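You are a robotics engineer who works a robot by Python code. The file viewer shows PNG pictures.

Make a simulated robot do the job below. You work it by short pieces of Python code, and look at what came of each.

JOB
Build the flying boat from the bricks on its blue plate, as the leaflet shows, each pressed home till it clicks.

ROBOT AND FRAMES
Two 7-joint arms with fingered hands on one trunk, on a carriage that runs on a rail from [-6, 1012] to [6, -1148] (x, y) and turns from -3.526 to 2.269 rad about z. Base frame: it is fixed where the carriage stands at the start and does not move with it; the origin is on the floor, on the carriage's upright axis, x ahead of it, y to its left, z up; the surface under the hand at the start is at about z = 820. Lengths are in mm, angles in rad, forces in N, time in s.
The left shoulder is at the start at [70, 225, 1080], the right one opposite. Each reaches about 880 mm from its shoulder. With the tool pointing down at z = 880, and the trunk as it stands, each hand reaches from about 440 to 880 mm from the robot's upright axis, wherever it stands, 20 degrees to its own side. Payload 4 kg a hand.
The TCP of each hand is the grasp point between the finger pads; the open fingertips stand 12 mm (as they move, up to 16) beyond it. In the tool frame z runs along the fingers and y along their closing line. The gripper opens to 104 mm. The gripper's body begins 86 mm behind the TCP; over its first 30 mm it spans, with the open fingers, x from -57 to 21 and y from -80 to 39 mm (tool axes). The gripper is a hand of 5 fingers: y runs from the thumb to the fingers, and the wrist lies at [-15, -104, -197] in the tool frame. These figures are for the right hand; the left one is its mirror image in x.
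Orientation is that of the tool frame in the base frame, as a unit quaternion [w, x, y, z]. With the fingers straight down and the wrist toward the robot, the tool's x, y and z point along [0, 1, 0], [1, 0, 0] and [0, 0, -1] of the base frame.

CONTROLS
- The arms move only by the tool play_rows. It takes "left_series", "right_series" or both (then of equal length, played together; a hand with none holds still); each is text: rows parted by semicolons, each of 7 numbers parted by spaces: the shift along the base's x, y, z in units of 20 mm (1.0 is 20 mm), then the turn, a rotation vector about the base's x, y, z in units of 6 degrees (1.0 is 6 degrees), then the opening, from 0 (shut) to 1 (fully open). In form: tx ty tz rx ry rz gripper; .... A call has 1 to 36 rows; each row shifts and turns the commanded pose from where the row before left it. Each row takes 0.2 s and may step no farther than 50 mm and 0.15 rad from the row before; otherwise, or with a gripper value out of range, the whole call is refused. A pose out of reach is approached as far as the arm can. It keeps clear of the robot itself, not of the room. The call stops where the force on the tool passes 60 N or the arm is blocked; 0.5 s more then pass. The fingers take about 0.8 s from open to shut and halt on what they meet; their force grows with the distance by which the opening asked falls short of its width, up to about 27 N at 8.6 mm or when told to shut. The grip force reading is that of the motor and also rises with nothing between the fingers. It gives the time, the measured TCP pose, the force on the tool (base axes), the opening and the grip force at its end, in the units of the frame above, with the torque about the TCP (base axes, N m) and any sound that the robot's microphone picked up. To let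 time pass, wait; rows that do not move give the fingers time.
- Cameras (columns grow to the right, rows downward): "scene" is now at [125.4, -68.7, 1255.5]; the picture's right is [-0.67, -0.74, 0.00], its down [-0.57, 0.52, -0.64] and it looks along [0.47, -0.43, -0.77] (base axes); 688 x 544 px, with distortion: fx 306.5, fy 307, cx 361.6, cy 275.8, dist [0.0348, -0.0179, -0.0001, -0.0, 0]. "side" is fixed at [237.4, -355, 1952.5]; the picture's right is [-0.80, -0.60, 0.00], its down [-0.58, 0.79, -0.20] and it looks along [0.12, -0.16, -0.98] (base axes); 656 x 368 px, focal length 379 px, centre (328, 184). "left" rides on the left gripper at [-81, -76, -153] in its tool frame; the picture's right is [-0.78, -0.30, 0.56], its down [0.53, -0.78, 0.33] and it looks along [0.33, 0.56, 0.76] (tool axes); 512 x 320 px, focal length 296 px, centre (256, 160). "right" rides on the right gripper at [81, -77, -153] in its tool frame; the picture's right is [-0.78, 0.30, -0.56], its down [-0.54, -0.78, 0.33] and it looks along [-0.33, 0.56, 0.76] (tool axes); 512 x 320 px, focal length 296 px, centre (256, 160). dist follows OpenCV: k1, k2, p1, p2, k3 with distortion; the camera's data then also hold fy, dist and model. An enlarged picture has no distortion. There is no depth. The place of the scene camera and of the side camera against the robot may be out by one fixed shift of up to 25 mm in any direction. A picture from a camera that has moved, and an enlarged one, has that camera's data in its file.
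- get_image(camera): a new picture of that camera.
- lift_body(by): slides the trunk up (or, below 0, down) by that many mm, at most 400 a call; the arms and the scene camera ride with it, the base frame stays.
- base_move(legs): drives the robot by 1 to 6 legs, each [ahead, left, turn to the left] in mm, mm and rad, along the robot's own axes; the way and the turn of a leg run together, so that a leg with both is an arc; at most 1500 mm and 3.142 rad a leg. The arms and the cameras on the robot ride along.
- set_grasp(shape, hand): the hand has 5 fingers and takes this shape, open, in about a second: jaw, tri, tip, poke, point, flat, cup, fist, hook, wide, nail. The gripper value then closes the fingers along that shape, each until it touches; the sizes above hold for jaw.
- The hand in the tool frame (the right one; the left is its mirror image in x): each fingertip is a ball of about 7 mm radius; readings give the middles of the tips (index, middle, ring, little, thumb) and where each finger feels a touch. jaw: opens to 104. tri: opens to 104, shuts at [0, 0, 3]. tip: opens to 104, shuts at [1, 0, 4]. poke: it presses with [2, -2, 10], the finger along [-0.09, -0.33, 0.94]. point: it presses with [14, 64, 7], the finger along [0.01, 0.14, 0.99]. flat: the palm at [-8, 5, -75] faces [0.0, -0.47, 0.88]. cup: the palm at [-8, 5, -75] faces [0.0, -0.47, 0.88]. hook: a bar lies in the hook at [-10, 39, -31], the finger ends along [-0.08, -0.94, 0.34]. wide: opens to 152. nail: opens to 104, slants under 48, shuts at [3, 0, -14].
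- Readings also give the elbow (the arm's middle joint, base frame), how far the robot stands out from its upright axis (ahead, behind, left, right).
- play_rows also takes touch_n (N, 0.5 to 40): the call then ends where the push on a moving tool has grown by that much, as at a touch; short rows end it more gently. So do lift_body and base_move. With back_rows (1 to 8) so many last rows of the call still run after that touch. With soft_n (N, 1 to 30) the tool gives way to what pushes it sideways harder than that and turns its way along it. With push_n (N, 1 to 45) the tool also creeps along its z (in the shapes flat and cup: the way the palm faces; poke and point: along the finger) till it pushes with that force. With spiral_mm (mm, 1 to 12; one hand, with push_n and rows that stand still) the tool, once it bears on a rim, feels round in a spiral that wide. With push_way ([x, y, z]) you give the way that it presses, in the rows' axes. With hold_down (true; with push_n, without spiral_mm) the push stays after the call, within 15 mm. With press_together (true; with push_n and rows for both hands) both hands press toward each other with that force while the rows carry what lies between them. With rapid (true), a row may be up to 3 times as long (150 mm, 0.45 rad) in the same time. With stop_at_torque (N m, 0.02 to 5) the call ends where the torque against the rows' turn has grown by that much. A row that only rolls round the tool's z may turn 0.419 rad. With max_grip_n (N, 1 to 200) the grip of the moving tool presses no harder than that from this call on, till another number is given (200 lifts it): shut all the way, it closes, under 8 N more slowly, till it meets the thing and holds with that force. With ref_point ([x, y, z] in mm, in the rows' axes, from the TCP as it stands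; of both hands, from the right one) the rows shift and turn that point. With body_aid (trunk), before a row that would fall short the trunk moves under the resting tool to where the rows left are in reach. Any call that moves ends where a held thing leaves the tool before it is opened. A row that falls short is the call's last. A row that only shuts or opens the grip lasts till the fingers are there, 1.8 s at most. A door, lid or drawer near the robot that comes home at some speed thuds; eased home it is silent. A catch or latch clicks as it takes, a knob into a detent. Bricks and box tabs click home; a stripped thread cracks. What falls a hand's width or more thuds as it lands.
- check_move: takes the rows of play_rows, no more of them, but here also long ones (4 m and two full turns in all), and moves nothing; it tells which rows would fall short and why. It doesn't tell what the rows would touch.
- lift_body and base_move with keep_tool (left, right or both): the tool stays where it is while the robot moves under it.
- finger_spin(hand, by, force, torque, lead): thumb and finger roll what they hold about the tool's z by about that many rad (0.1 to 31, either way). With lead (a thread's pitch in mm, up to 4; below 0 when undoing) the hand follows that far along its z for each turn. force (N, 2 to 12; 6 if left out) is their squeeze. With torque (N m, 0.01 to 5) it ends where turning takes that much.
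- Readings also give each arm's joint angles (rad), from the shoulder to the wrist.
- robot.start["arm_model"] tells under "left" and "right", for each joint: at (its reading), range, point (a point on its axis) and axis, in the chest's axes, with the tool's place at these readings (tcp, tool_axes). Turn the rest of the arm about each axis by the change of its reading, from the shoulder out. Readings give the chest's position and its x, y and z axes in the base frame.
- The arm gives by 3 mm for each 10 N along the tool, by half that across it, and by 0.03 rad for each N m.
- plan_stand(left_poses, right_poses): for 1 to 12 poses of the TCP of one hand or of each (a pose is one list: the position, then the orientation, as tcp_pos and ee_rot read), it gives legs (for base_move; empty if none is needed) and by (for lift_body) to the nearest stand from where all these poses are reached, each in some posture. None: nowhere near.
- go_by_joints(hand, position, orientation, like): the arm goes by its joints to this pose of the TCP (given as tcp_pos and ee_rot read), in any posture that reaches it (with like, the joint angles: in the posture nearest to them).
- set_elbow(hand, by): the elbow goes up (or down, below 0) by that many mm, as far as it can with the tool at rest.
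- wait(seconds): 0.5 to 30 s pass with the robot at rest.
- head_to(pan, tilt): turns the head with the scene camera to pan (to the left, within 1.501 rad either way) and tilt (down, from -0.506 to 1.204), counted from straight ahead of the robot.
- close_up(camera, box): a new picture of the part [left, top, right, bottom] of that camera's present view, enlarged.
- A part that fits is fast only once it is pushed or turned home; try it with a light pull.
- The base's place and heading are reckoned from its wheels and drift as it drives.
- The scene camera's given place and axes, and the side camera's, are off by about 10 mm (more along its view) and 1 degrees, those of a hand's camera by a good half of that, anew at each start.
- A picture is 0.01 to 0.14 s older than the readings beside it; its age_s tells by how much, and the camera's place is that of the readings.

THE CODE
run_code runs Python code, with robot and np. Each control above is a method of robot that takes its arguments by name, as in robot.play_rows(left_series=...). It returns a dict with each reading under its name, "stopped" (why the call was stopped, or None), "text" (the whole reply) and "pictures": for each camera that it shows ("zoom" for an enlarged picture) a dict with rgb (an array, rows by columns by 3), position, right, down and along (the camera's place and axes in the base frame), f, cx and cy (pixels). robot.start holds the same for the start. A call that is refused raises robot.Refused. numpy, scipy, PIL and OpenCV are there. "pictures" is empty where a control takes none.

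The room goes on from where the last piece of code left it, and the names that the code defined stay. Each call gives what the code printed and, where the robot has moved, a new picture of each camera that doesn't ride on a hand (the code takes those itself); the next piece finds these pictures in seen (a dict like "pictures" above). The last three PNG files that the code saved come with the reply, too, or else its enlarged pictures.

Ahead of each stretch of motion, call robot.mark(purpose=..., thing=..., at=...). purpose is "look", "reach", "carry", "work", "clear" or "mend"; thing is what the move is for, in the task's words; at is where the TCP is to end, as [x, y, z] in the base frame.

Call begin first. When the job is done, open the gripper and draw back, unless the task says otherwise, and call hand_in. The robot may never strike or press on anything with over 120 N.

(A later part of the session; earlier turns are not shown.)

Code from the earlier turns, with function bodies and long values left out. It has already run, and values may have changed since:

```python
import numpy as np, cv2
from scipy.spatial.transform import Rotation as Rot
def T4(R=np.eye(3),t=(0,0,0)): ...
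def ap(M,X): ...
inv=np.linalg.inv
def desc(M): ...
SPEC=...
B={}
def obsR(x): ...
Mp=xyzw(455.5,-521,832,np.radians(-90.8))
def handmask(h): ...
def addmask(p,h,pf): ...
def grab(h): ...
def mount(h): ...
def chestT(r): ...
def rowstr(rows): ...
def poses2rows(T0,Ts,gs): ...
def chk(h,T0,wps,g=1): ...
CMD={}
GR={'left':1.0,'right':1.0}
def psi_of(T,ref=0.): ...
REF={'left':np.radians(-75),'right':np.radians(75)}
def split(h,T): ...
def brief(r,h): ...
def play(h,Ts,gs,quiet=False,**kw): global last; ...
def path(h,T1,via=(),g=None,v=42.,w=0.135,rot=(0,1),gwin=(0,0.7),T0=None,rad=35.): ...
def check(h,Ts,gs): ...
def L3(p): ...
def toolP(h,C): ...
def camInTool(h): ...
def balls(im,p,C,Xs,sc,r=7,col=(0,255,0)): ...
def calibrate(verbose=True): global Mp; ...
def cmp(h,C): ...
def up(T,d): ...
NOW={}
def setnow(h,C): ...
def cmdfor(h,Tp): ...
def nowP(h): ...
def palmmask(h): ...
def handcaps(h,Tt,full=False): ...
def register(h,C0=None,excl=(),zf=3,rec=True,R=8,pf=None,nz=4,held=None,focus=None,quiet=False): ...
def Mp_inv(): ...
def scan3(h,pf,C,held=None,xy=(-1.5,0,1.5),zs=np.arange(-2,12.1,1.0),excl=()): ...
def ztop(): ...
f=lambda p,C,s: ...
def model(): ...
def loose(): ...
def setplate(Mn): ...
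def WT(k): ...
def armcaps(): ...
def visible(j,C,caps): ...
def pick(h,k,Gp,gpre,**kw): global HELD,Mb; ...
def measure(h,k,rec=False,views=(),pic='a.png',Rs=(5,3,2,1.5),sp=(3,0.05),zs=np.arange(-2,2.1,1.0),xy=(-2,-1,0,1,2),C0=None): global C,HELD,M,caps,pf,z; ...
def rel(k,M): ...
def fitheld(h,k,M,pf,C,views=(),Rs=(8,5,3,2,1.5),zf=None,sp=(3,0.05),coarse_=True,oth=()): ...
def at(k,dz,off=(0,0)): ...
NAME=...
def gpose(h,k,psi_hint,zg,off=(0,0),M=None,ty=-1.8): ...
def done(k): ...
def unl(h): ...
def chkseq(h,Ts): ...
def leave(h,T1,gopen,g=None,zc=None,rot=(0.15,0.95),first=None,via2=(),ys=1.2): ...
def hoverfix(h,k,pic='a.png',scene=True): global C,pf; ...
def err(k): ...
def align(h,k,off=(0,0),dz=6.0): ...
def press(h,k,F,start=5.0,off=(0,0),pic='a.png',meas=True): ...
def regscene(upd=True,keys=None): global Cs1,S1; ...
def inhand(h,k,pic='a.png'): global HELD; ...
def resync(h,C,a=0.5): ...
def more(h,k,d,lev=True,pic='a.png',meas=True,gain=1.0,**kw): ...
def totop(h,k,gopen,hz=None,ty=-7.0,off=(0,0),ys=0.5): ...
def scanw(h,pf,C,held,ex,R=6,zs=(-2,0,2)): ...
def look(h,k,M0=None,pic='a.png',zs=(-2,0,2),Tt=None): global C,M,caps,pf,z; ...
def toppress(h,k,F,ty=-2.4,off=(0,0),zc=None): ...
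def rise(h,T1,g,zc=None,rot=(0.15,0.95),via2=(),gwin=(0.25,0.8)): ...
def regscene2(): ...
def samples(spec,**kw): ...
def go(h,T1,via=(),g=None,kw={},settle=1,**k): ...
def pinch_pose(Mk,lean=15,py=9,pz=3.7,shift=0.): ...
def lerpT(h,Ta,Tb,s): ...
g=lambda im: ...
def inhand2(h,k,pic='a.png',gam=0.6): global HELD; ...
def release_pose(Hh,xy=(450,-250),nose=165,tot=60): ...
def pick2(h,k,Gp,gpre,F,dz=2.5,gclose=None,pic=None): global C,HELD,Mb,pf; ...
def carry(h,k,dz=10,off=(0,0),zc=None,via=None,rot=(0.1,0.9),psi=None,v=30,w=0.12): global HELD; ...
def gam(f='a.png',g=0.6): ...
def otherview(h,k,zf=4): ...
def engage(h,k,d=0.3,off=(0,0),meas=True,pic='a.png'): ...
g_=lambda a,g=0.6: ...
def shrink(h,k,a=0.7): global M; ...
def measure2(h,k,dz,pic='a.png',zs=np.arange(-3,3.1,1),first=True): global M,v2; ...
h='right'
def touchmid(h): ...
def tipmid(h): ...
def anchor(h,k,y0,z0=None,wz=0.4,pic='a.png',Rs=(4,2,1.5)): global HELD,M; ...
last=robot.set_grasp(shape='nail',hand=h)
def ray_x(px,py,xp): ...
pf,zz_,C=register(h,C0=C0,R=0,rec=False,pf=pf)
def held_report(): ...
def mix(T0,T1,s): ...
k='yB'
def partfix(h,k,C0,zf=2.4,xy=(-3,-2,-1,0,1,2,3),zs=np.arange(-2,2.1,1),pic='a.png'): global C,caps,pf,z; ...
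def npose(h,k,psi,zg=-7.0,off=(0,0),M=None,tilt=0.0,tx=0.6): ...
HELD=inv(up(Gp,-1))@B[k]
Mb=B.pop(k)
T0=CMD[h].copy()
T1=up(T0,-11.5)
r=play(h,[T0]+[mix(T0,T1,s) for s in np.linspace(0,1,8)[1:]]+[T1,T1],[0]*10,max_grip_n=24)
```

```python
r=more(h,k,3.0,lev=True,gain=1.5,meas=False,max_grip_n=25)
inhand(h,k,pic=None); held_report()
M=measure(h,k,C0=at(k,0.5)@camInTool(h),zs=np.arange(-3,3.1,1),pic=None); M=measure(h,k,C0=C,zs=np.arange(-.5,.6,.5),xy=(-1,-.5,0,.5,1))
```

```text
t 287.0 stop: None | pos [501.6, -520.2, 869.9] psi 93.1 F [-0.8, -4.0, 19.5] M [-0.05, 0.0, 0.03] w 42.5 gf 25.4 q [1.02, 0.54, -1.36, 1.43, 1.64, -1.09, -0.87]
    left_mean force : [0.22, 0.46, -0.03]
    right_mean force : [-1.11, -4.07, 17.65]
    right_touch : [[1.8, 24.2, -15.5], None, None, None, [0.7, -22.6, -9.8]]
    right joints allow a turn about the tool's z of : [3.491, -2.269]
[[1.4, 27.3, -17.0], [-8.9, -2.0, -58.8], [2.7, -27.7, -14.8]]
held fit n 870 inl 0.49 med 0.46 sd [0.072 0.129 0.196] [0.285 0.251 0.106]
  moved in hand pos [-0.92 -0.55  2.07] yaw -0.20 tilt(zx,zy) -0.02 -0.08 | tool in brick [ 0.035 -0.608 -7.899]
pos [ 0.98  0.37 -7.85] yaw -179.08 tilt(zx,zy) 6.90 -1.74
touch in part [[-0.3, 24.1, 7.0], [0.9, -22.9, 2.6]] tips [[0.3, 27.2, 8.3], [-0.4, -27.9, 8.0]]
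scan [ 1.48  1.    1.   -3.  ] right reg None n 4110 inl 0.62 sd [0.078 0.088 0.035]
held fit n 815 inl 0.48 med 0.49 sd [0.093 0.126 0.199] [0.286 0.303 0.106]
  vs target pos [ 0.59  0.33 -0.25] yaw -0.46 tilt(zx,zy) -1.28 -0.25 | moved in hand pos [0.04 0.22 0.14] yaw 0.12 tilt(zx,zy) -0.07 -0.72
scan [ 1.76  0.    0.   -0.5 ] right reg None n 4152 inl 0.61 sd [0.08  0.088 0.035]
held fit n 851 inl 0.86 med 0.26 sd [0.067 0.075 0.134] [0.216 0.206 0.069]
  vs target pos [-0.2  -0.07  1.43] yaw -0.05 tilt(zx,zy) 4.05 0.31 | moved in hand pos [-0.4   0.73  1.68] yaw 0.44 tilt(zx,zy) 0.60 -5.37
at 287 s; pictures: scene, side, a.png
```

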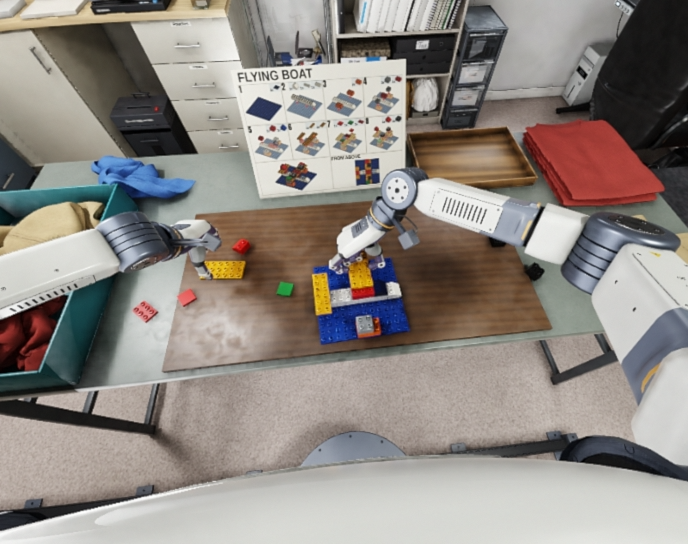

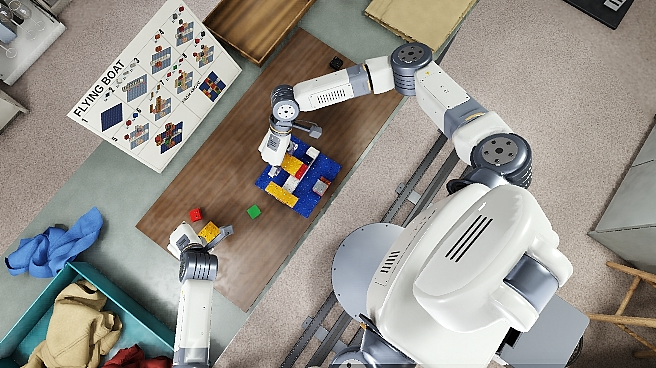

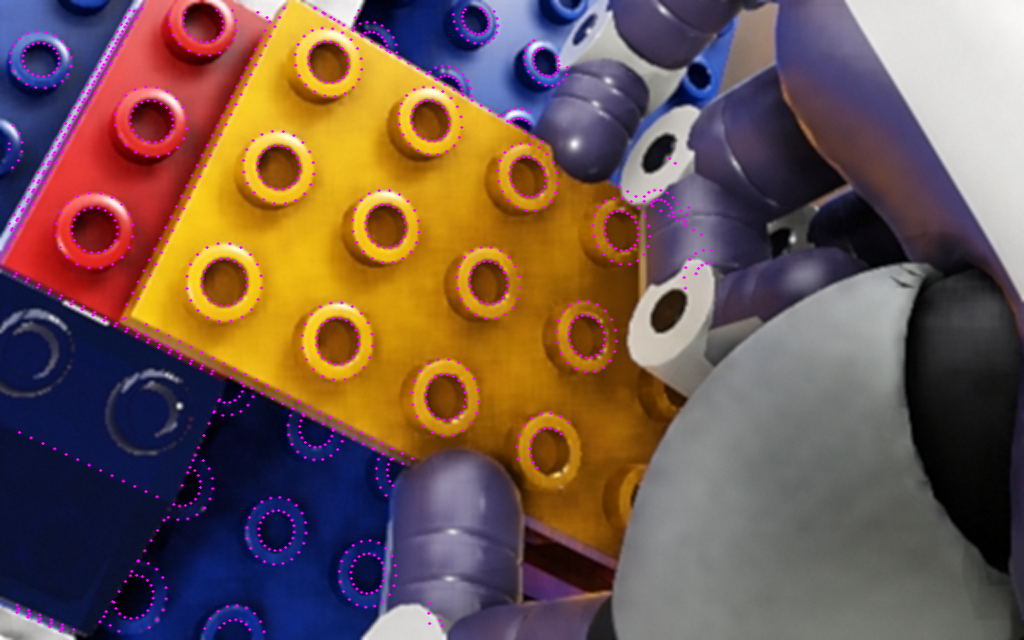

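```python
def ntarget(h,k,duv,ztip,psi):
    """tool pose that puts the shut nail tips' middle over the part's centre + duv (plate axes), ball centres ztip above the part's seat"""
    s=1 if h=='right' else -1
    T=gpose(h,k,psi,ztip-14.3,M=WT(k),ty=0); T[:3,3]+=B['pl'][:3,:3]@np.array([duv[0],duv[1],0]); return T@T4(t=(-3*s,0.5,0))
def ntop(h,k,duv,gopen,ztip,psi,hz=7.5,F=8):
    T0=CMD[h].copy(); Fm=np.array(last.get(h+'_mean force',last[h+'_force'])); Ta=up(T0,unl(h)); Ta[:2,3]+=Fm[:2]*0.25
    NOW[h]=(NOW[h][0],up(Ta,1.2)); Tt=ntarget(h,k,duv,ztip,psi); T1=cmdfor(h,up(Tt,hz))
    Tm=mix(Ta,T1,0.5); Tm[:2,3]=Ta[:2,3]; Tm[2,3]=Ta[2,3]*0.35+T1[2,3]*0.65; Tn=mix(Ta,T1,0.9); Tn[2,3]=T1[2,3]+1
    r=play(h,[mix(T0,Ta,0.5),Ta,Ta,Ta,Tm,Tn,T1,T1,T1,T1],[0,0,gopen,gopen,gopen,gopen,gopen*0.6,0,0,0],max_grip_n=F); print(np.array(r[h+'_fingertips'])[[0,4]].tolist()); return Tt
robot.mark(purpose='work',thing=NAME[k],at=L3((Mp@ntarget(h,k,(-8,0),16.6,93))[:3,3]))
M0=M.copy(); Tt=ntop(h,k,(-8,0),0.52,16.6,93,hz=10,F=10)
look(h,k,M0=M0,Tt=up(Tt,10)); print('tool - wanted',toolP(h,C)[:3,3]-Tt[:3,3])
```

```text
t 291.8 stop: None | pos [502.5, -512.4, 887.9] psi 93.1 F [0.5, 0.2, 0.2] M [-0.01, -0.03, -0.02] w 0.3 gf 9.9 q [1.02, 0.6, -1.36, 1.56, 1.59, -0.99, -0.84]
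    left_mean force : [-0.36, 0.18, -0.24]
    right_mean force : [-0.28, -0.09, -0.03]
    right joints allow a turn about the tool's z of : [3.316, -2.443]
[[7.2, 2.5, -14.6], [2.1, -7.0, -14.6]]
scan [ 1.66  1.5  -1.5  -1.  ] right reg None n 4554 inl 0.62 sd [0.076 0.082 0.032]
held fit n 831 inl 0.85 med 0.26 sd [0.086 0.071 0.171] [0.195 0.25  0.075]
  vs target pos [-0.14 -0.18  1.75] yaw -0.06 tilt(zx,zy) 4.07 0.21 | tool over part [ 1.656  7.183 11.8  ]
tool - wanted [ 1.408 -1.248  9.5  ]
at 292 s; pictures: scene, side, a.png
```

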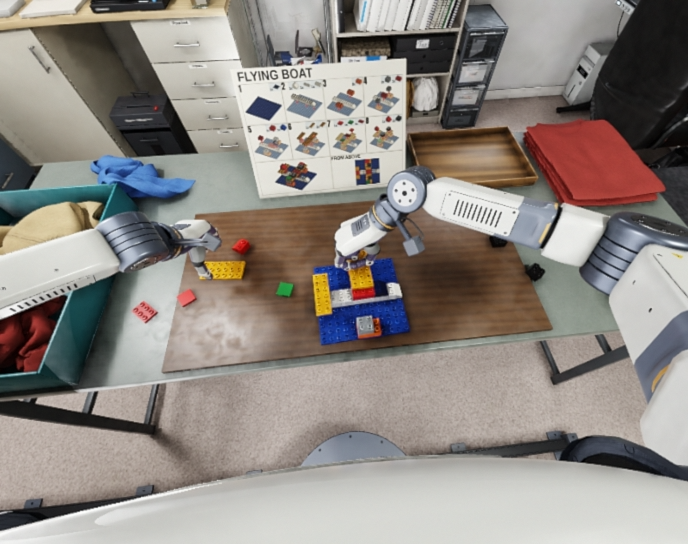

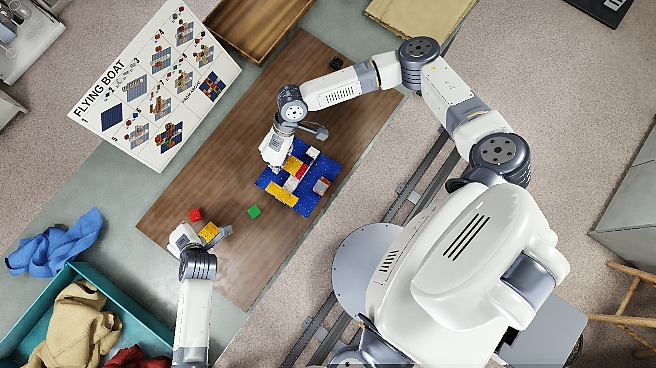

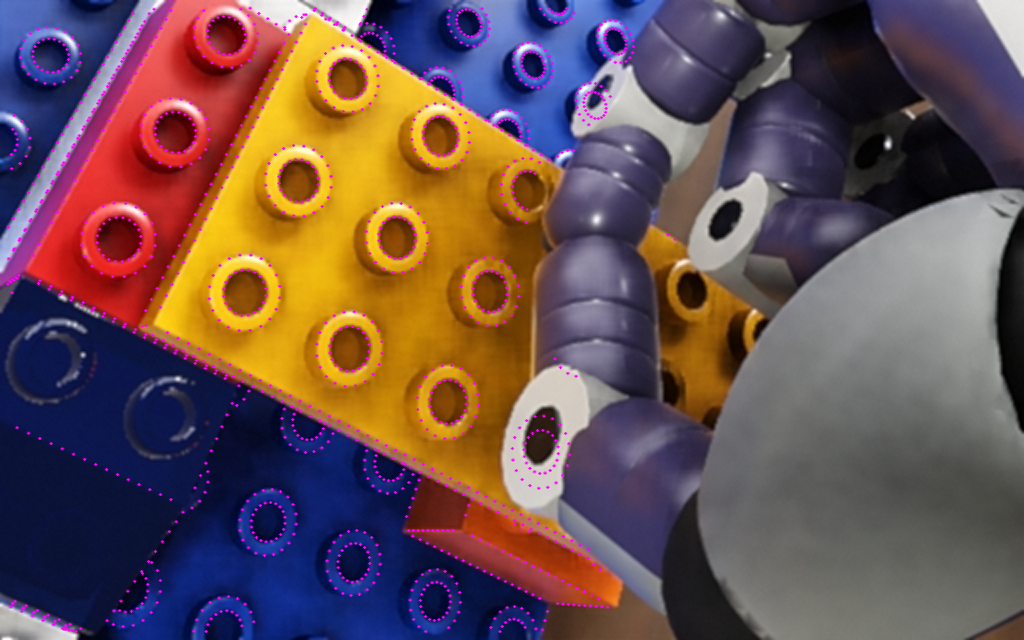

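```python
def npress(h,Tt,F,z0=4.0):
    s=1 if h=='right' else -1
    t=np.array(last[h+'_fingertips'])[[0,4]].mean(0); Tq=Tt@T4(t=(3*s-t[0],-0.5-t[1],0)); Tn=nowP(h); Tq[:2,3]=Tn[:2,3]+0.8*(Tq[:2,3]-Tn[:2,3])
    zn=Tn[2,3]-Tt[2,3]; ds=[max(z0+1,zn-2.5),z0]+list(np.linspace(z0-1.8,-F*0.5,int((F*0.5+z0)/1.9)+1))+[-F*0.5]*2
    r=play(h,[cmdfor(h,up(Tq,d)) for d in ds],[0]*len(ds)); print(np.array(r[h+'_fingertips'])[[0,4]].tolist()); return r
r=npress(h,Tt,21,z0=4.5)
look(h,k,Tt=up(Tt,-1),zs=(-3,-2,-1,0,1,2))
```

```text
t 294.4 stop: None | pos [504.2, -509.0, 879.0] psi 92.9 F [-1.4, -2.4, 19.5] M [0.04, 0.13, 0.0] w 0.3 gf 9.9 q [1.0, 0.59, -1.35, 1.54, 1.59, -0.96, -0.87]
    left_mean force : [0.13, -0.09, 0.05]
    right_mean force : [-1.06, -2.49, 19.59]
    right_touch : [[6.4, 1.9, -11.2], None, None, None, None]
    right joints allow a turn about the tool's z of : [2.443, -2.443]
[[5.8, 2.1, -15.2], [2.1, -7.3, -16.3]]
scan [ 1.7 -3.8  1.5  1. ] right reg None n 4227 inl 0.65 sd [0.066 0.074 0.035]
held fit n 810 inl 0.83 med 0.25 sd [0.086 0.085 0.158] [0.196 0.235 0.085]
  vs target pos [-0.1  -0.05  1.11] yaw -0.04 tilt(zx,zy) -1.25 -0.81 | tool over part [ 4.526 11.869  2.477]
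at 294 s; pictures: scene, side, a.png
```

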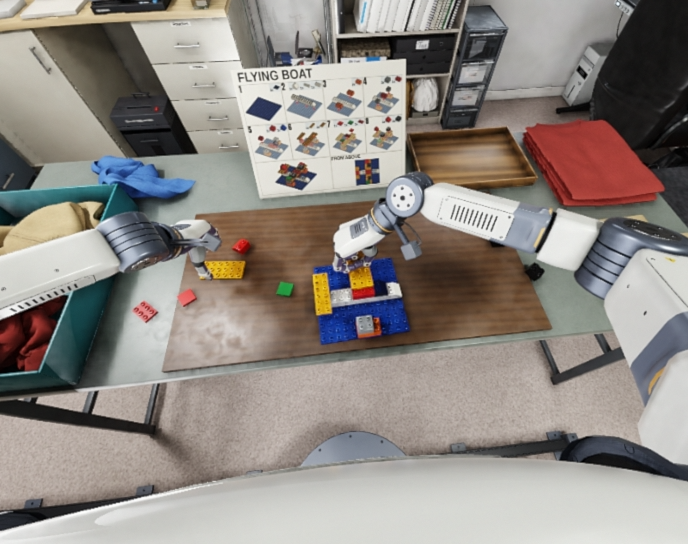

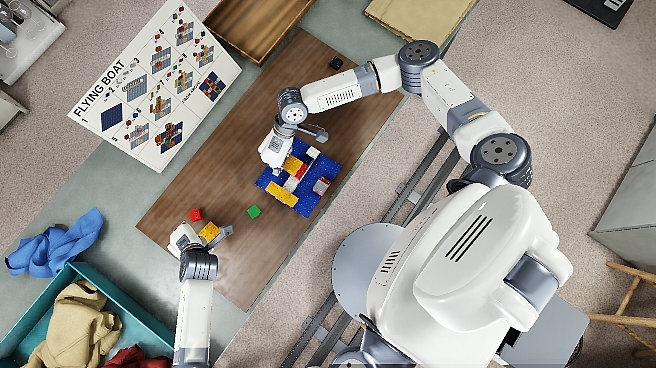

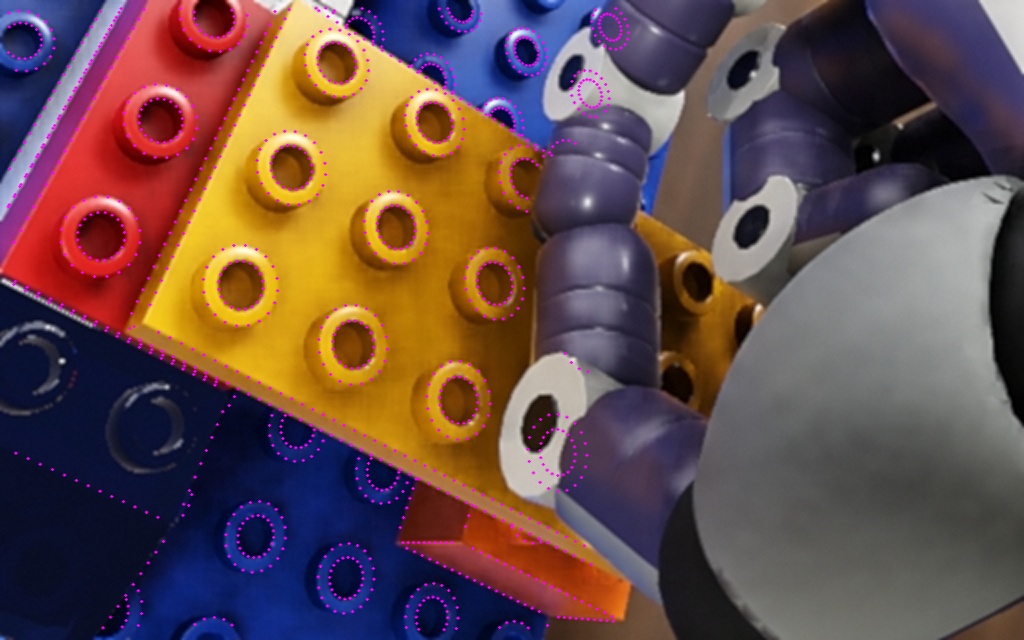

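```python
T0=CMD[h].copy(); pc=ap(T0,np.array([4,-2.5,-8.])); ax=Mp[:3,:3]@B['pl'][:3,:3]@np.array([0,1.,0])
def rotabout(T,pc,rv): R=Rot.from_rotvec(rv).as_matrix(); return T4(R,pc-R@pc)@T
Ts=[up(rotabout(T0,pc,ax*np.radians(3)*s),-5.5*s) for s in (0.25,0.5,0.75,1,1,1)]
r=play(h,Ts,[0]*6); print(np.array(r[h+'_fingertips'])[[0,4]].tolist())
look(h,k,Tt=rotabout(toolP(h,C),ap(toolP(h,C),np.array([4,-2.5,-8.])),B['pl'][:3,1]*np.radians(3)),zs=(-3,-2,-1,0,1))
```

```text
t 295.7 stop: None | pos [506.1, -508.7, 878.0] psi 92.6 F [-2.6, -4.5, 27.1] M [-0.1, 0.07, 0.05] w 0.3 gf 9.9 q [0.96, 0.6, -1.33, 1.53, 1.63, -0.94, -0.93]
    left_mean force : [-0.24, -0.39, -0.02]
    right_mean force : [-2.97, -3.93, 26.78]
    right_touch : [[6.1, 0.6, -11.0], None, None, None, [2.0, -4.7, -11.1]]
    right joints allow a turn about the tool's z of : [2.618, -2.443]
[[5.9, 2.5, -16.0], [2.1, -7.3, -16.3]]
scan [ 1.66  0.    0.7  -2.  ] right reg None n 3744 inl 0.66 sd [0.066 0.078 0.038]
held fit n 808 inl 0.83 med 0.27 sd [0.087 0.09  0.153] [0.172 0.215 0.088]
  vs target pos [-0.16 -0.04  0.24] yaw -0.04 tilt(zx,zy) -0.54 -0.07 | tool over part [ 4.72  12.143  1.362]
at 296 s; pictures: scene, side, a.png
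```

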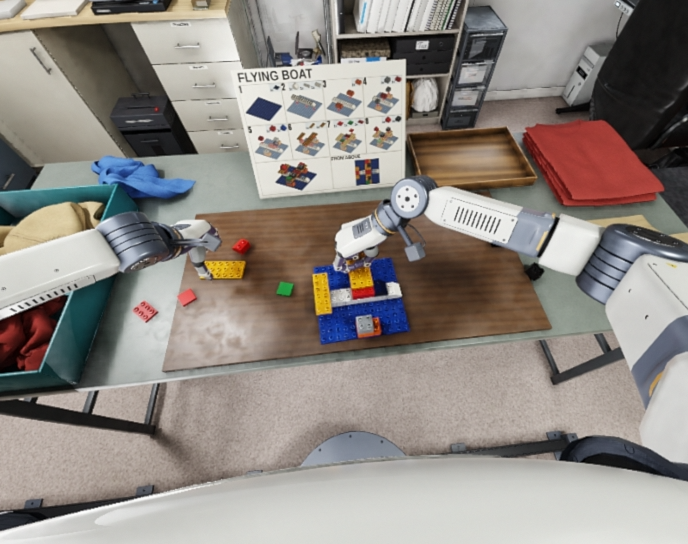

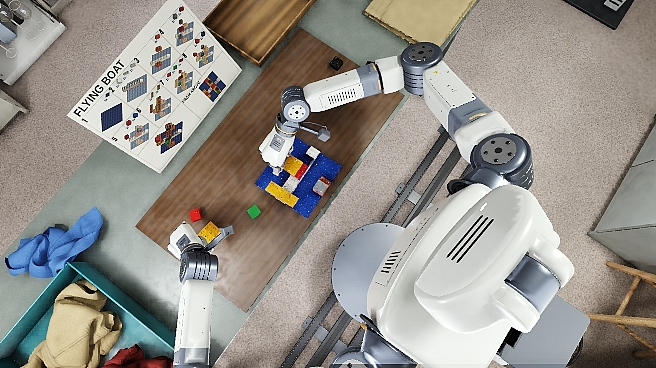

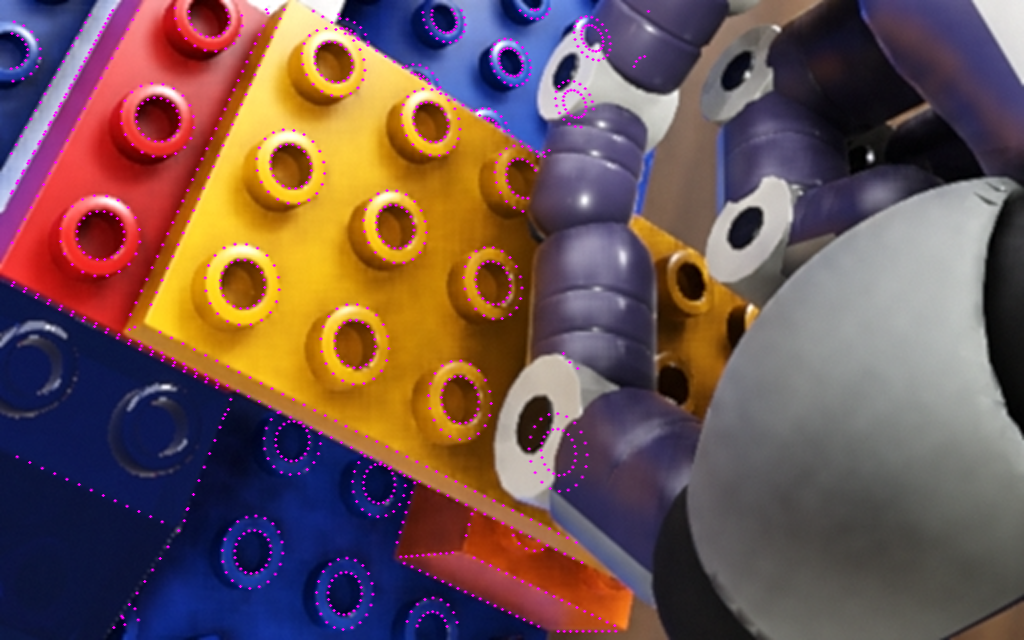

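```python
T0=CMD[h].copy(); T1=up(T0,-3.0); T1[:2,3]+=[-0.9,-1.7]
r=play(h,[mix(T0,T1,s) for s in (0.35,0.7,1,1,1)],[0]*5); print(np.array(r[h+'_fingertips'])[[0,4]].tolist())
look(h,k,Tt=toolP(h,C),zs=(-2,-1,0,1))
```

```text
t 296.8 stop: None | pos [506.1, -508.9, 877.7] psi 92.5 F [-0.7, -0.9, 30.5] M [-0.05, 0.17, -0.01] w 1.0 gf 9.9 q [0.96, 0.6, -1.32, 1.53, 1.63, -0.93, -0.94]
    left_mean force : [0.27, -0.19, 0.57]
    right_mean force : [-0.53, -1.82, 31.13]
    right_touch : [[6.9, 1.7, -11.6], None, None, None, None]
    right joints allow a turn about the tool's z of : [2.618, -2.443]
    heard : click
[[6.2, 2.8, -15.8], [2.1, -7.3, -16.3]]
scan [ 1.71  0.    0.   -1.  ] right reg None n 3744 inl 0.66 sd [0.066 0.077 0.037]
held fit n 806 inl 0.81 med 0.26 sd [0.088 0.09  0.158] [0.171 0.216 0.088]
  vs target pos [-0.13 -0.05  0.05] yaw -0.05 tilt(zx,zy) -0.17 -0.04 | tool over part [ 4.739 11.894  0.954]
at 297 s; pictures: scene, side, a.png
```

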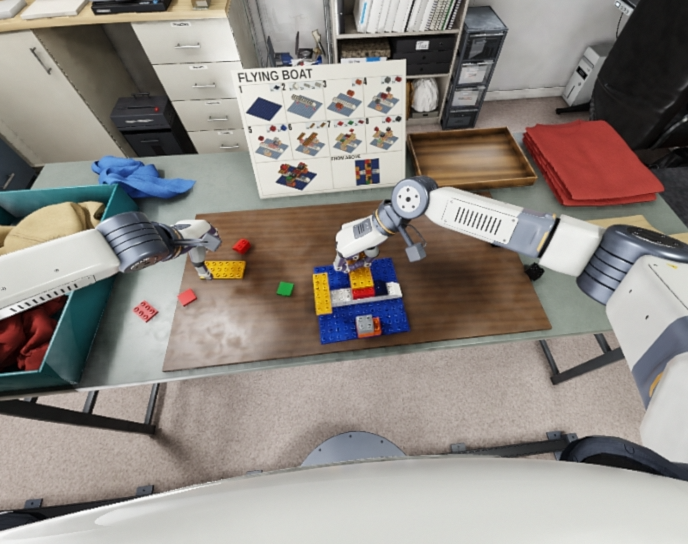

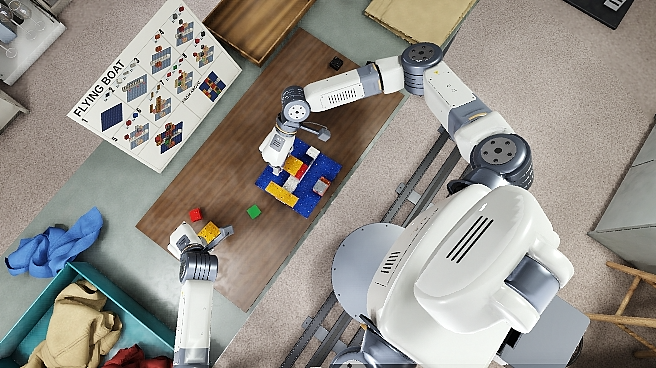

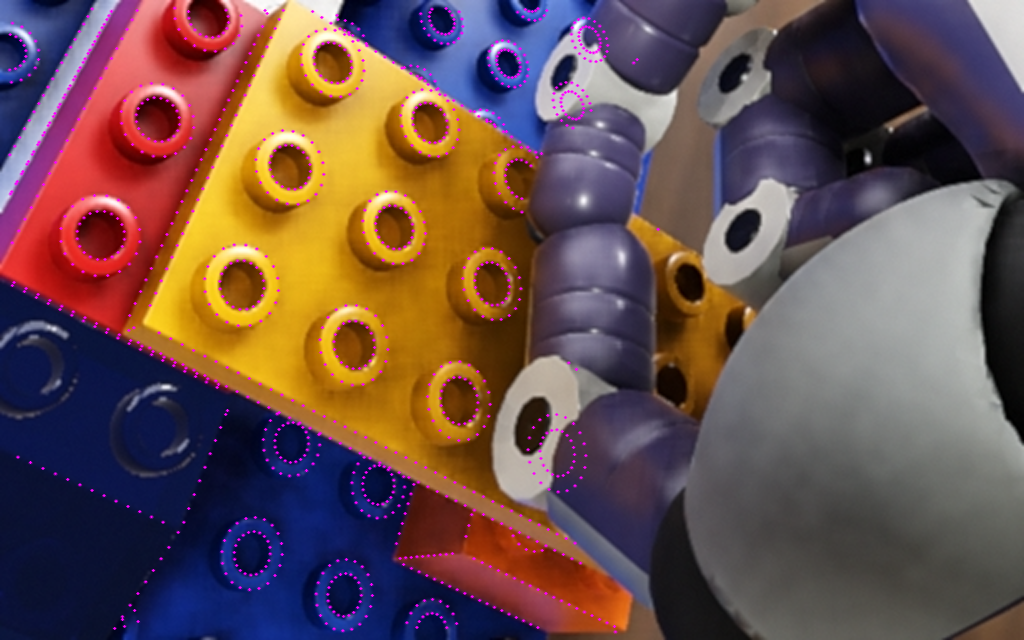

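```python
done('yB')
Gp=gpose(h,'bkA',90,15.0,ty=-1.4); T1=up(Mp@Gp,38); print(T1[:3,3],np.degrees(psi_of(T1,REF[h])),SPEC['bkA'],SPEC['bkB'])
robot.mark(purpose='clear',thing=NAME['yB'],at=L3(T1[:3,3]))
r=rise(h,T1,0.9,zc=912)
last=robot.set_grasp(shape='tri',hand='right'); GR['right']=1.0
h='left'; k='yA'
Gp=npose(h,k,-5,zg=-5.5,tilt=-0.3)
robot.mark(purpose='reach',thing=NAME[k],at=L3((Mp@Gp)[:3,3]))
last=robot.set_grasp(shape='nail',hand='left'); GR['left']=1.0
hoverfix(h,k); print(np.array(last[h+'_fingertips']))
```

```text
[ 576.547 -882.988  883.981] 89.9136264506138 (2, 2, 'brick') (2, 2, 'brick')
t 300.3 stop: None | pos [577.0, -882.0, 882.2] psi 90.0 F [0.5, 0.0, -0.4] M [0.03, 0.01, -0.01] w 93.8 gf 0.1 q [1.04, 0.82, -1.15, 0.71, 1.97, -1.46, -1.84]
    right joints allow a turn about the tool's z of : [1.222, -0.349]
scene cam [ -26.7   -320.072  629.829] plate pos [ 1.35 -3.75  0.  ] yaw 3.87 tilt(zx,zy)  n 4940 inl 0.84
left reg (2, 0, 1.57, 0.86) n 1279 inl 0.85 sd [0.366 0.294 0.089]
vision-cmd [0.467 0.15  2.046] [-0.22   0.433  0.377] reading-cmd [-0.062  0.524  2.22 ]
brick refit [0.003 0.001] 0.01 inl 0.85
tool in brick pos [-0.31 -1.26 55.77] yaw -179.61 tilt(zx,zy) 0.23 -0.41
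[[  0.1  55.9   3.4]
 [  9.1  -4.4 -47.2]
 [ 24.7  -7.3 -54.3]
 [ 36.   -8.  -62.2]
 [  0.3 -58.4   1.5]]
at 308 s; pictures: scene, side, a.png
```

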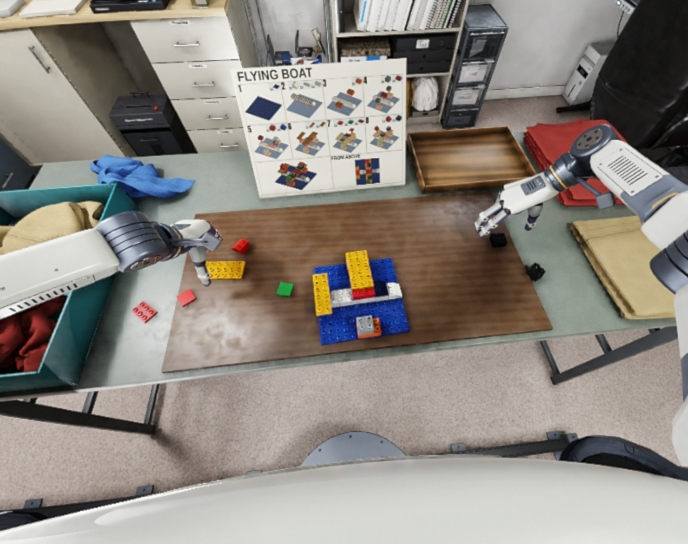

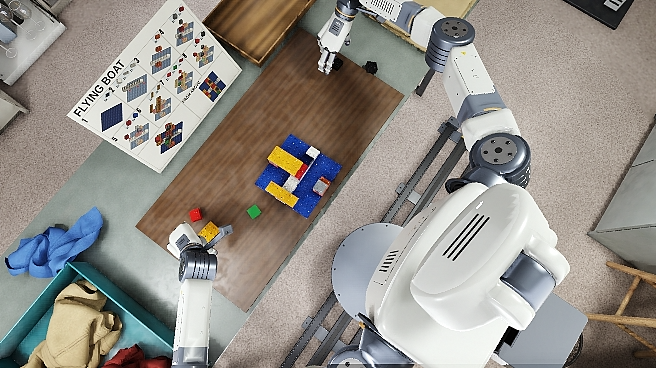

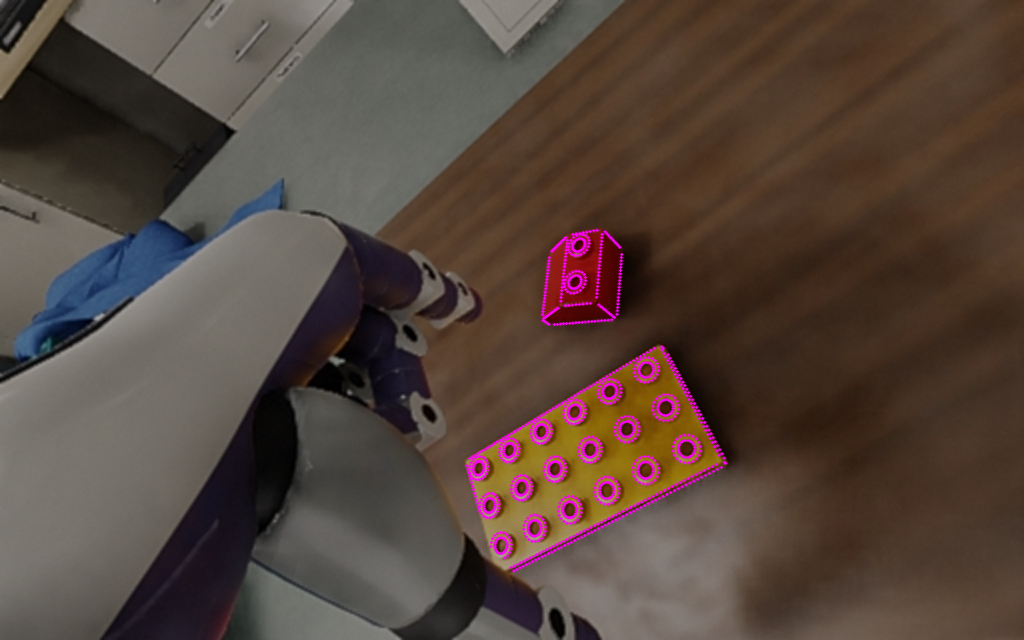

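```python
resync(h,C)
Gp=npose(h,k,-5,zg=-5.5,tilt=-0.3,tx=0.9)
r=go(h,cmdfor(h,up(Gp,3.6)),via=[cmdfor(h,up(Gp,14))[:3,3]],g=0.48,v=9,rad=8,gwin=(0,0.4)); print(np.array(r[h+'_fingertips'])[[0,4]].tolist())
partfix(h,k,up(Gp,3.6)@camInTool(h)); print('want',desc(inv(B[k])@Gp))
```

```text
t 312.8 stop: None | pos [560.6, -199.2, 829.2] psi -5.3 F [0.7, 0.2, 0.4] M [0.01, 0.01, -0.01] w 49.4 gf 0.0 q [0.96, 0.94, -1.54, 1.7, 0.5, -0.77, 1.11]
    left joints allow a turn about the tool's z of : [0.524, -2.618]
[[-0.2, 33.1, -13.3], [0.0, -34.0, -13.0]]
scan [ 1.5 -1.  -2.   0. ] inl 0.81 tool in part pos [-0.21 -0.8  -2.11] yaw -179.86 tilt(zx,zy) -0.29 0.12
want pos [ 0.9   0.76 -5.5 ] yaw 180.00 tilt(zx,zy) 0.00 0.30
at 313 s; pictures: scene, side, a.png
```

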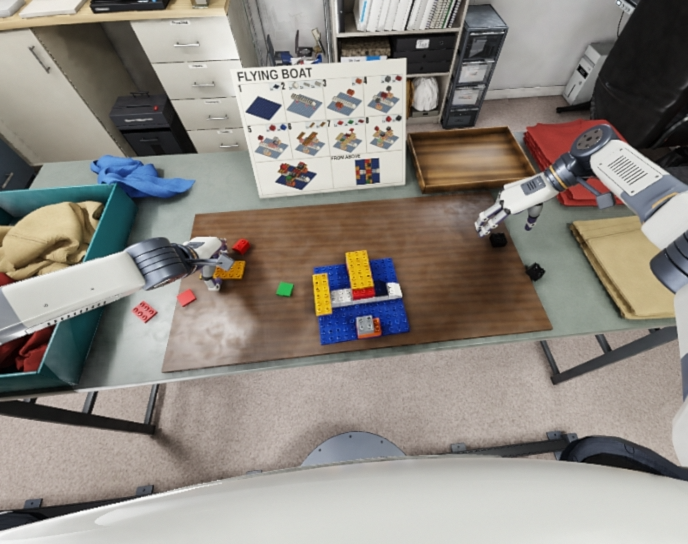

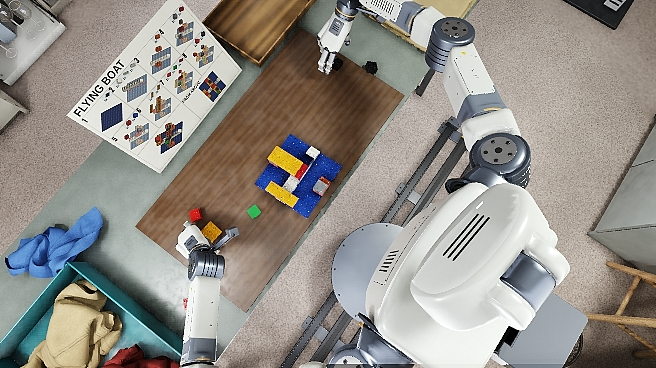

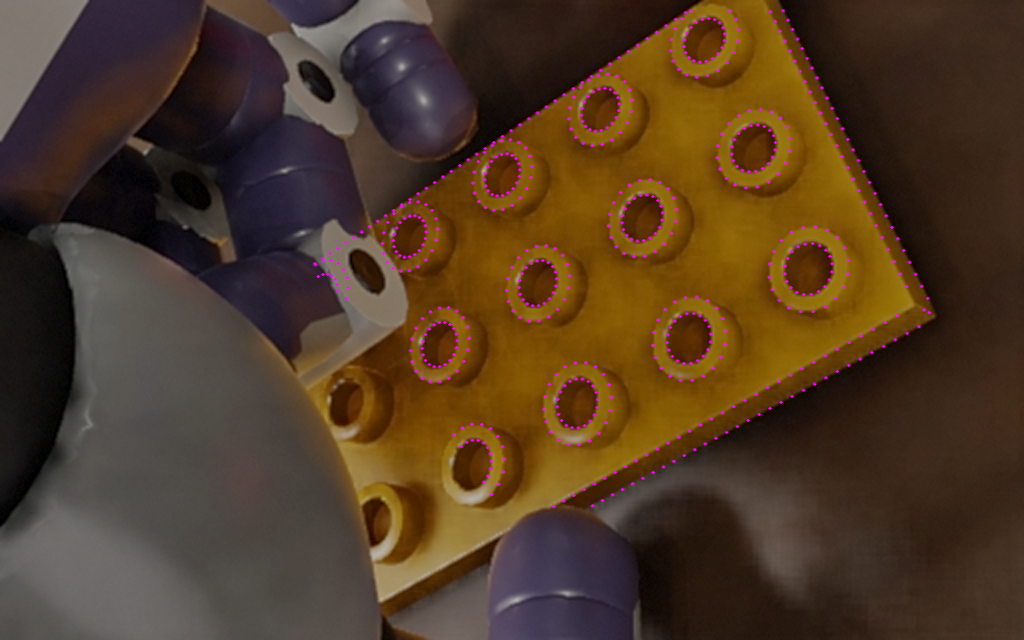

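```python
def nclose(h,k,Gp,gs,F=10,dz=-1.6,push=3.5):
    global HELD,Mb
    Tn_=toolP(h,C); Gq=Gp.copy(); Gq[:2,3]=Tn_[:2,3]+0.65*(Gp[:2,3]-Tn_[:2,3]); Gq[2,3]=Tn_[2,3]+dz
    T1=cmdfor(h,Gq)
    r=play(h,[T1]*(len(gs)+6),list(gs)+[0.0]*6,push_n=push,max_grip_n=F); print(np.array(r[h+'_fingertips'])[[0,4]].tolist())
    HELD=inv(up(Gp,-1))@B[k]; Mb=B.pop(k); NOW.pop(h,None); inhand(h,k); held_report(); return r
r=nclose(h,k,Gp,[0.48,0.48,0.45,0.45])
```

```text
t 318.1 stop: None | pos [560.5, -200.4, 825.9] psi -5.4 F [-0.4, 0.2, 4.1] M [0.0, 0.0, -0.04] w 42.7 gf 10.3 q [0.95, 0.94, -1.54, 1.68, 0.5, -0.75, 1.12]
    left_mean force : [-0.8, 0.58, 2.94]
    left_touch : [[-0.5, 25.2, -10.9], None, None, None, [0.4, -22.2, -9.9]]
    right_mean force : [0.04, 0.12, -0.03]
    left joints allow a turn about the tool's z of : [0.524, -2.618]
[[-0.8, 28.9, -14.4], [-1.1, -29.8, -15.1]]
held fit n 835 inl 0.82 med 0.22 sd [0.074 0.093 0.129] [0.152 0.157 0.079]
  moved in hand pos [0.02 1.76 0.03] yaw 0.26 tilt(zx,zy) 0.21 -0.01 | tool in brick [ 0.895 -1.002 -6.518]
pos [ 0.88  1.03 -6.52] yaw 179.74 tilt(zx,zy) -0.21 0.29
touch in part [[1.5, 24.1, 4.5], [0.4, -23.3, 3.3]] tips [[1.8, 27.8, 8.0], [1.8, -30.9, 8.4]]
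at 319 s; pictures: scene, side, a.png
```

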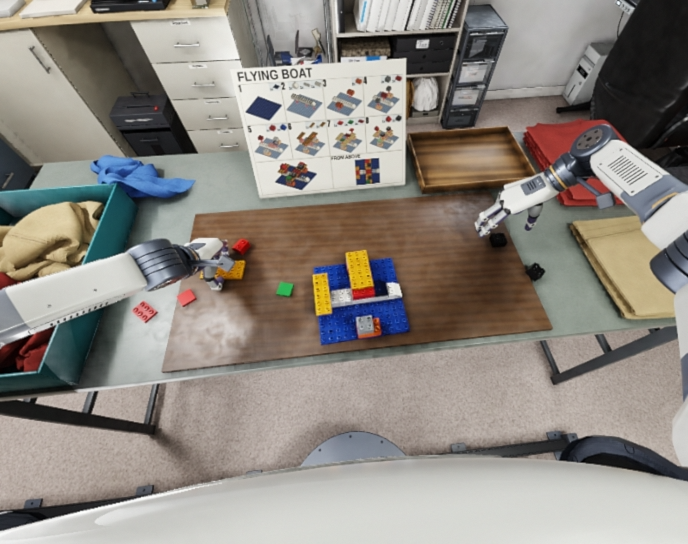

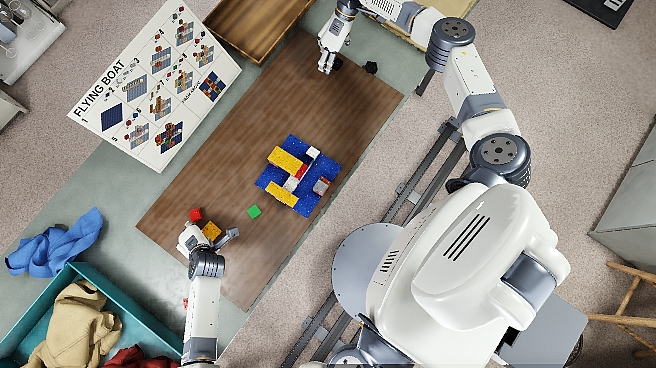

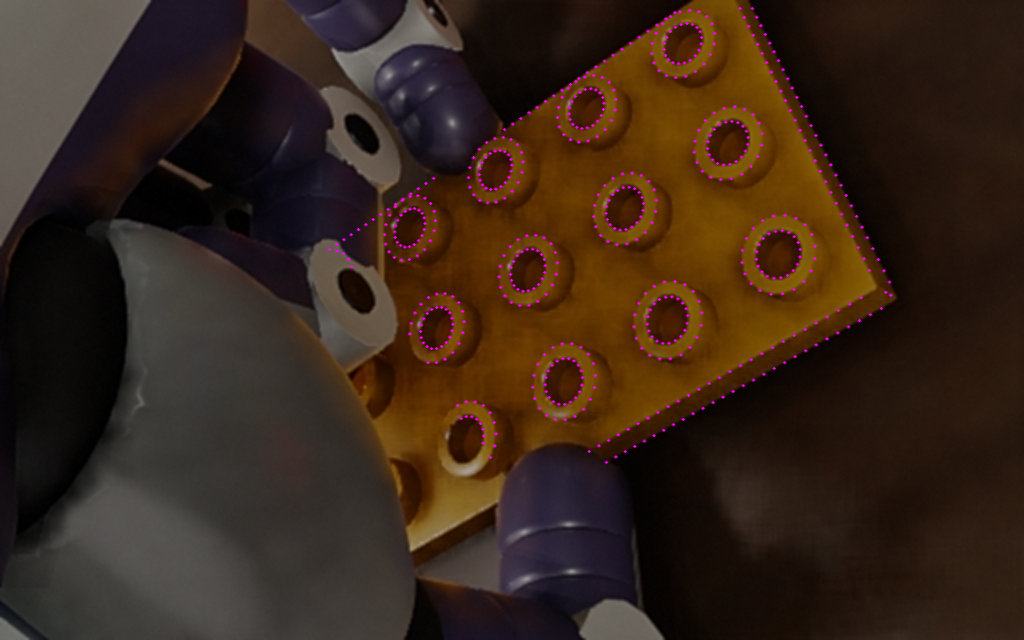

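```python
robot.mark(purpose='carry',thing=NAME[k],at=L3((Mp@at(k,0))[:3,3]))
T1=CMD[h].copy(); r=play(h,[up(T1,d_) for d_ in (3,9,18,28)],[0.0]*4); print(np.array(r[h+'_fingertips'])[[0,4]].tolist())
inhand(h,k); held_report()
```

```text
t 320.3 stop: None | pos [562.7, -200.4, 852.5] psi -5.3 F [-0.6, -0.5, 0.0] M [-0.02, 0.02, -0.03] w 42.5 gf 9.9 q [0.99, 0.97, -1.52, 1.74, 0.56, -0.8, 1.08]
    left_touch : [[2.0, 24.6, -8.3], None, None, None, [1.9, -22.6, -8.6]]
    left joints allow a turn about the tool's z of : [0.524, -2.618]
[[-0.8, 28.9, -14.4], [-1.4, -27.5, -15.3]]
held fit n 856 inl 0.83 med 0.24 sd [0.062 0.111 0.155] [0.161 0.162 0.083]
  moved in hand pos [-0.4   0.17 -1.58] yaw -0.36 tilt(zx,zy) 5.49 2.65 | tool in brick [ 1.769 -0.937 -4.845]
pos [ 1.28  1.19 -4.94] yaw -179.88 tilt(zx,zy) -5.69 2.97
touch in part [[-1.1, 23.2, 4.5], [-0.9, -23.9, 2.3]] tips [[1.1, 27.2, 11.0], [1.7, -29.2, 9.1]]
at 321 s; pictures: scene, side, a.png
```

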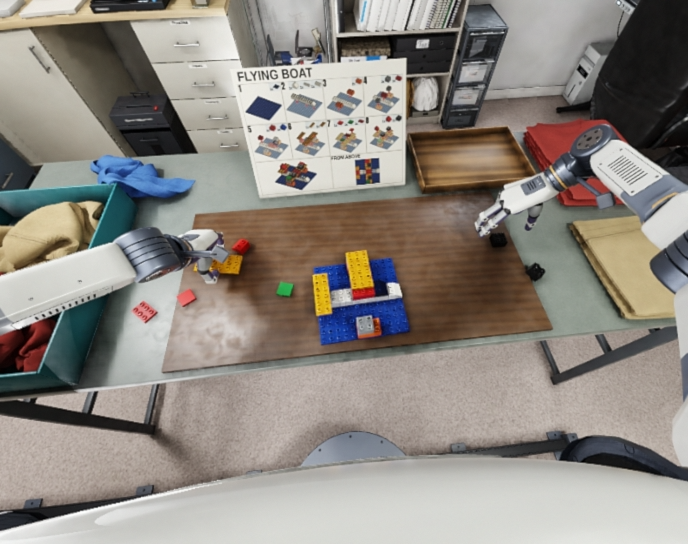

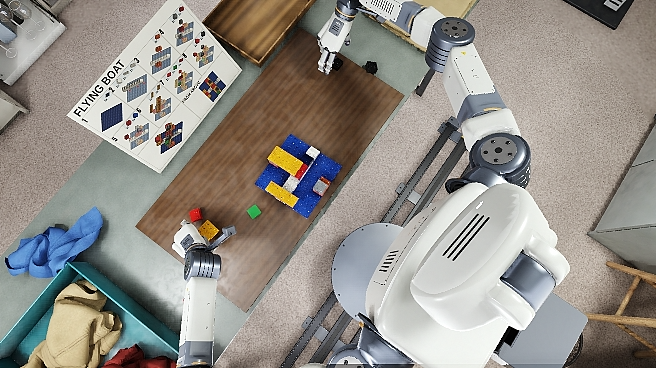

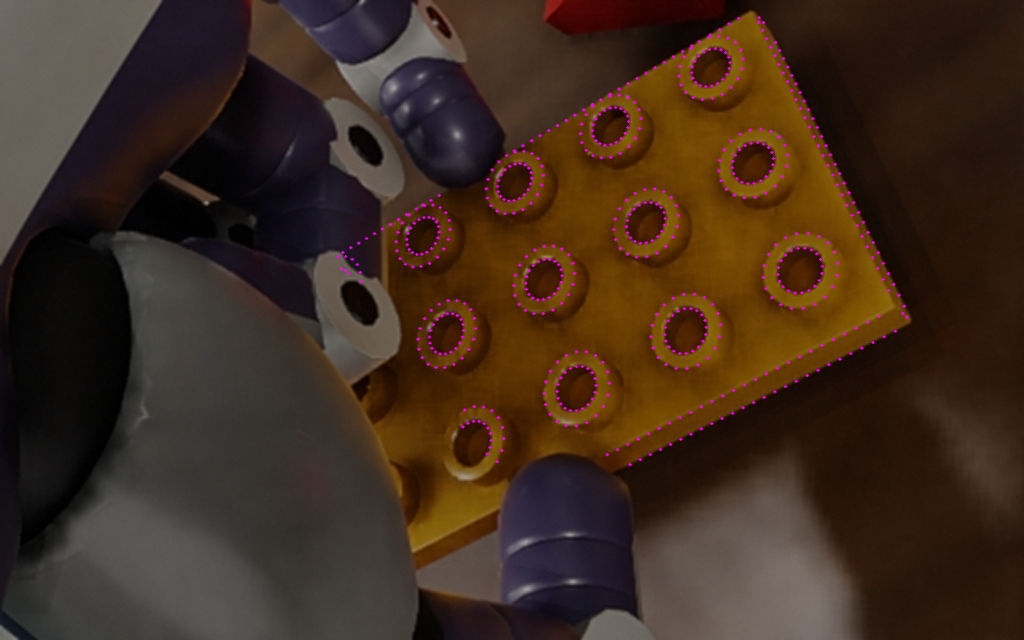

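```python
r=carry(h,k,dz=13,off=(0,-3),zc=905,psi=-87,via=[[560,-202,882],[480,-345,905]],v=24,w=0.09)
inhand(h,k,pic=None); held_report()
M=measure(h,k,xy=(-3,-2,-1,0,1,2,3),pic=None); M=measure(h,k,C0=C,zs=np.arange(-.5,.6,.5),xy=(-1,-.5,0,.5,1))
```

```text
psi -5 -> -87
t 326.5 stop: None | pos [401.7, -524.3, 883.6] psi -87.1 F [0.1, 0.5, -0.8] M [-0.02, 0.03, 0.03] w 42.5 gf 10.3 q [1.21, 0.44, -1.78, 1.77, 1.41, -0.62, -0.22]
    left_touch : [[3.4, 24.9, -7.3], None, None, None, [1.9, -22.3, -8.3]]
    left joints allow a turn about the tool's z of : [2.793, -2.967]
[[-0.8, 28.9, -14.4], [9.4, -2.2, -57.8], [-1.4, -27.5, -15.3]]
held fit n 866 inl 0.82 med 0.24 sd [0.058 0.107 0.158] [0.154 0.166 0.083]
  moved in hand pos [ 0.04 -0.05 -0.12] yaw 0.07 tilt(zx,zy) -2.41 0.25 | tool in brick [-2.008  1.012 -4.636]
pos [ 1.34  1.24 -4.82] yaw 0.18 tilt(zx,zy) -8.08 2.71
touch in part [[2.5, -23.5, 3.3], [1.0, 23.7, 2.2]] tips [[-0.7, -27.2, 11.1], [-1.3, 29.2, 9.4]]
scan [ 1.31 -1.    1.   -1.  ] left reg None n 965 inl 0.70 sd [0.317 0.164 0.089]
held fit n 869 inl 0.43 med 0.49 sd [0.102 0.156 0.229] [0.245 0.259 0.129]
  vs target pos [-2.2  -2.61 11.93] yaw -0.14 tilt(zx,zy) -0.77 -0.98 | moved in hand pos [-0.9   1.33  0.77] yaw -0.15 tilt(zx,zy) 1.68 0.22
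scan [1.35 0.   0.   0.  ] left reg None n 961 inl 0.71 sd [0.331 0.166 0.09 ]
held fit n 871 inl 0.78 med 0.25 sd [0.056 0.106 0.163] [0.163 0.17  0.082]
  vs target pos [-1.74 -2.06 11.03] yaw -0.58 tilt(zx,zy) -1.52 -3.88 | moved in hand pos [ 0.55 -0.45 -0.9 ] yaw -0.40 tilt(zx,zy) -2.90 0.75
at 335 s; pictures: scene, side, a.png
```

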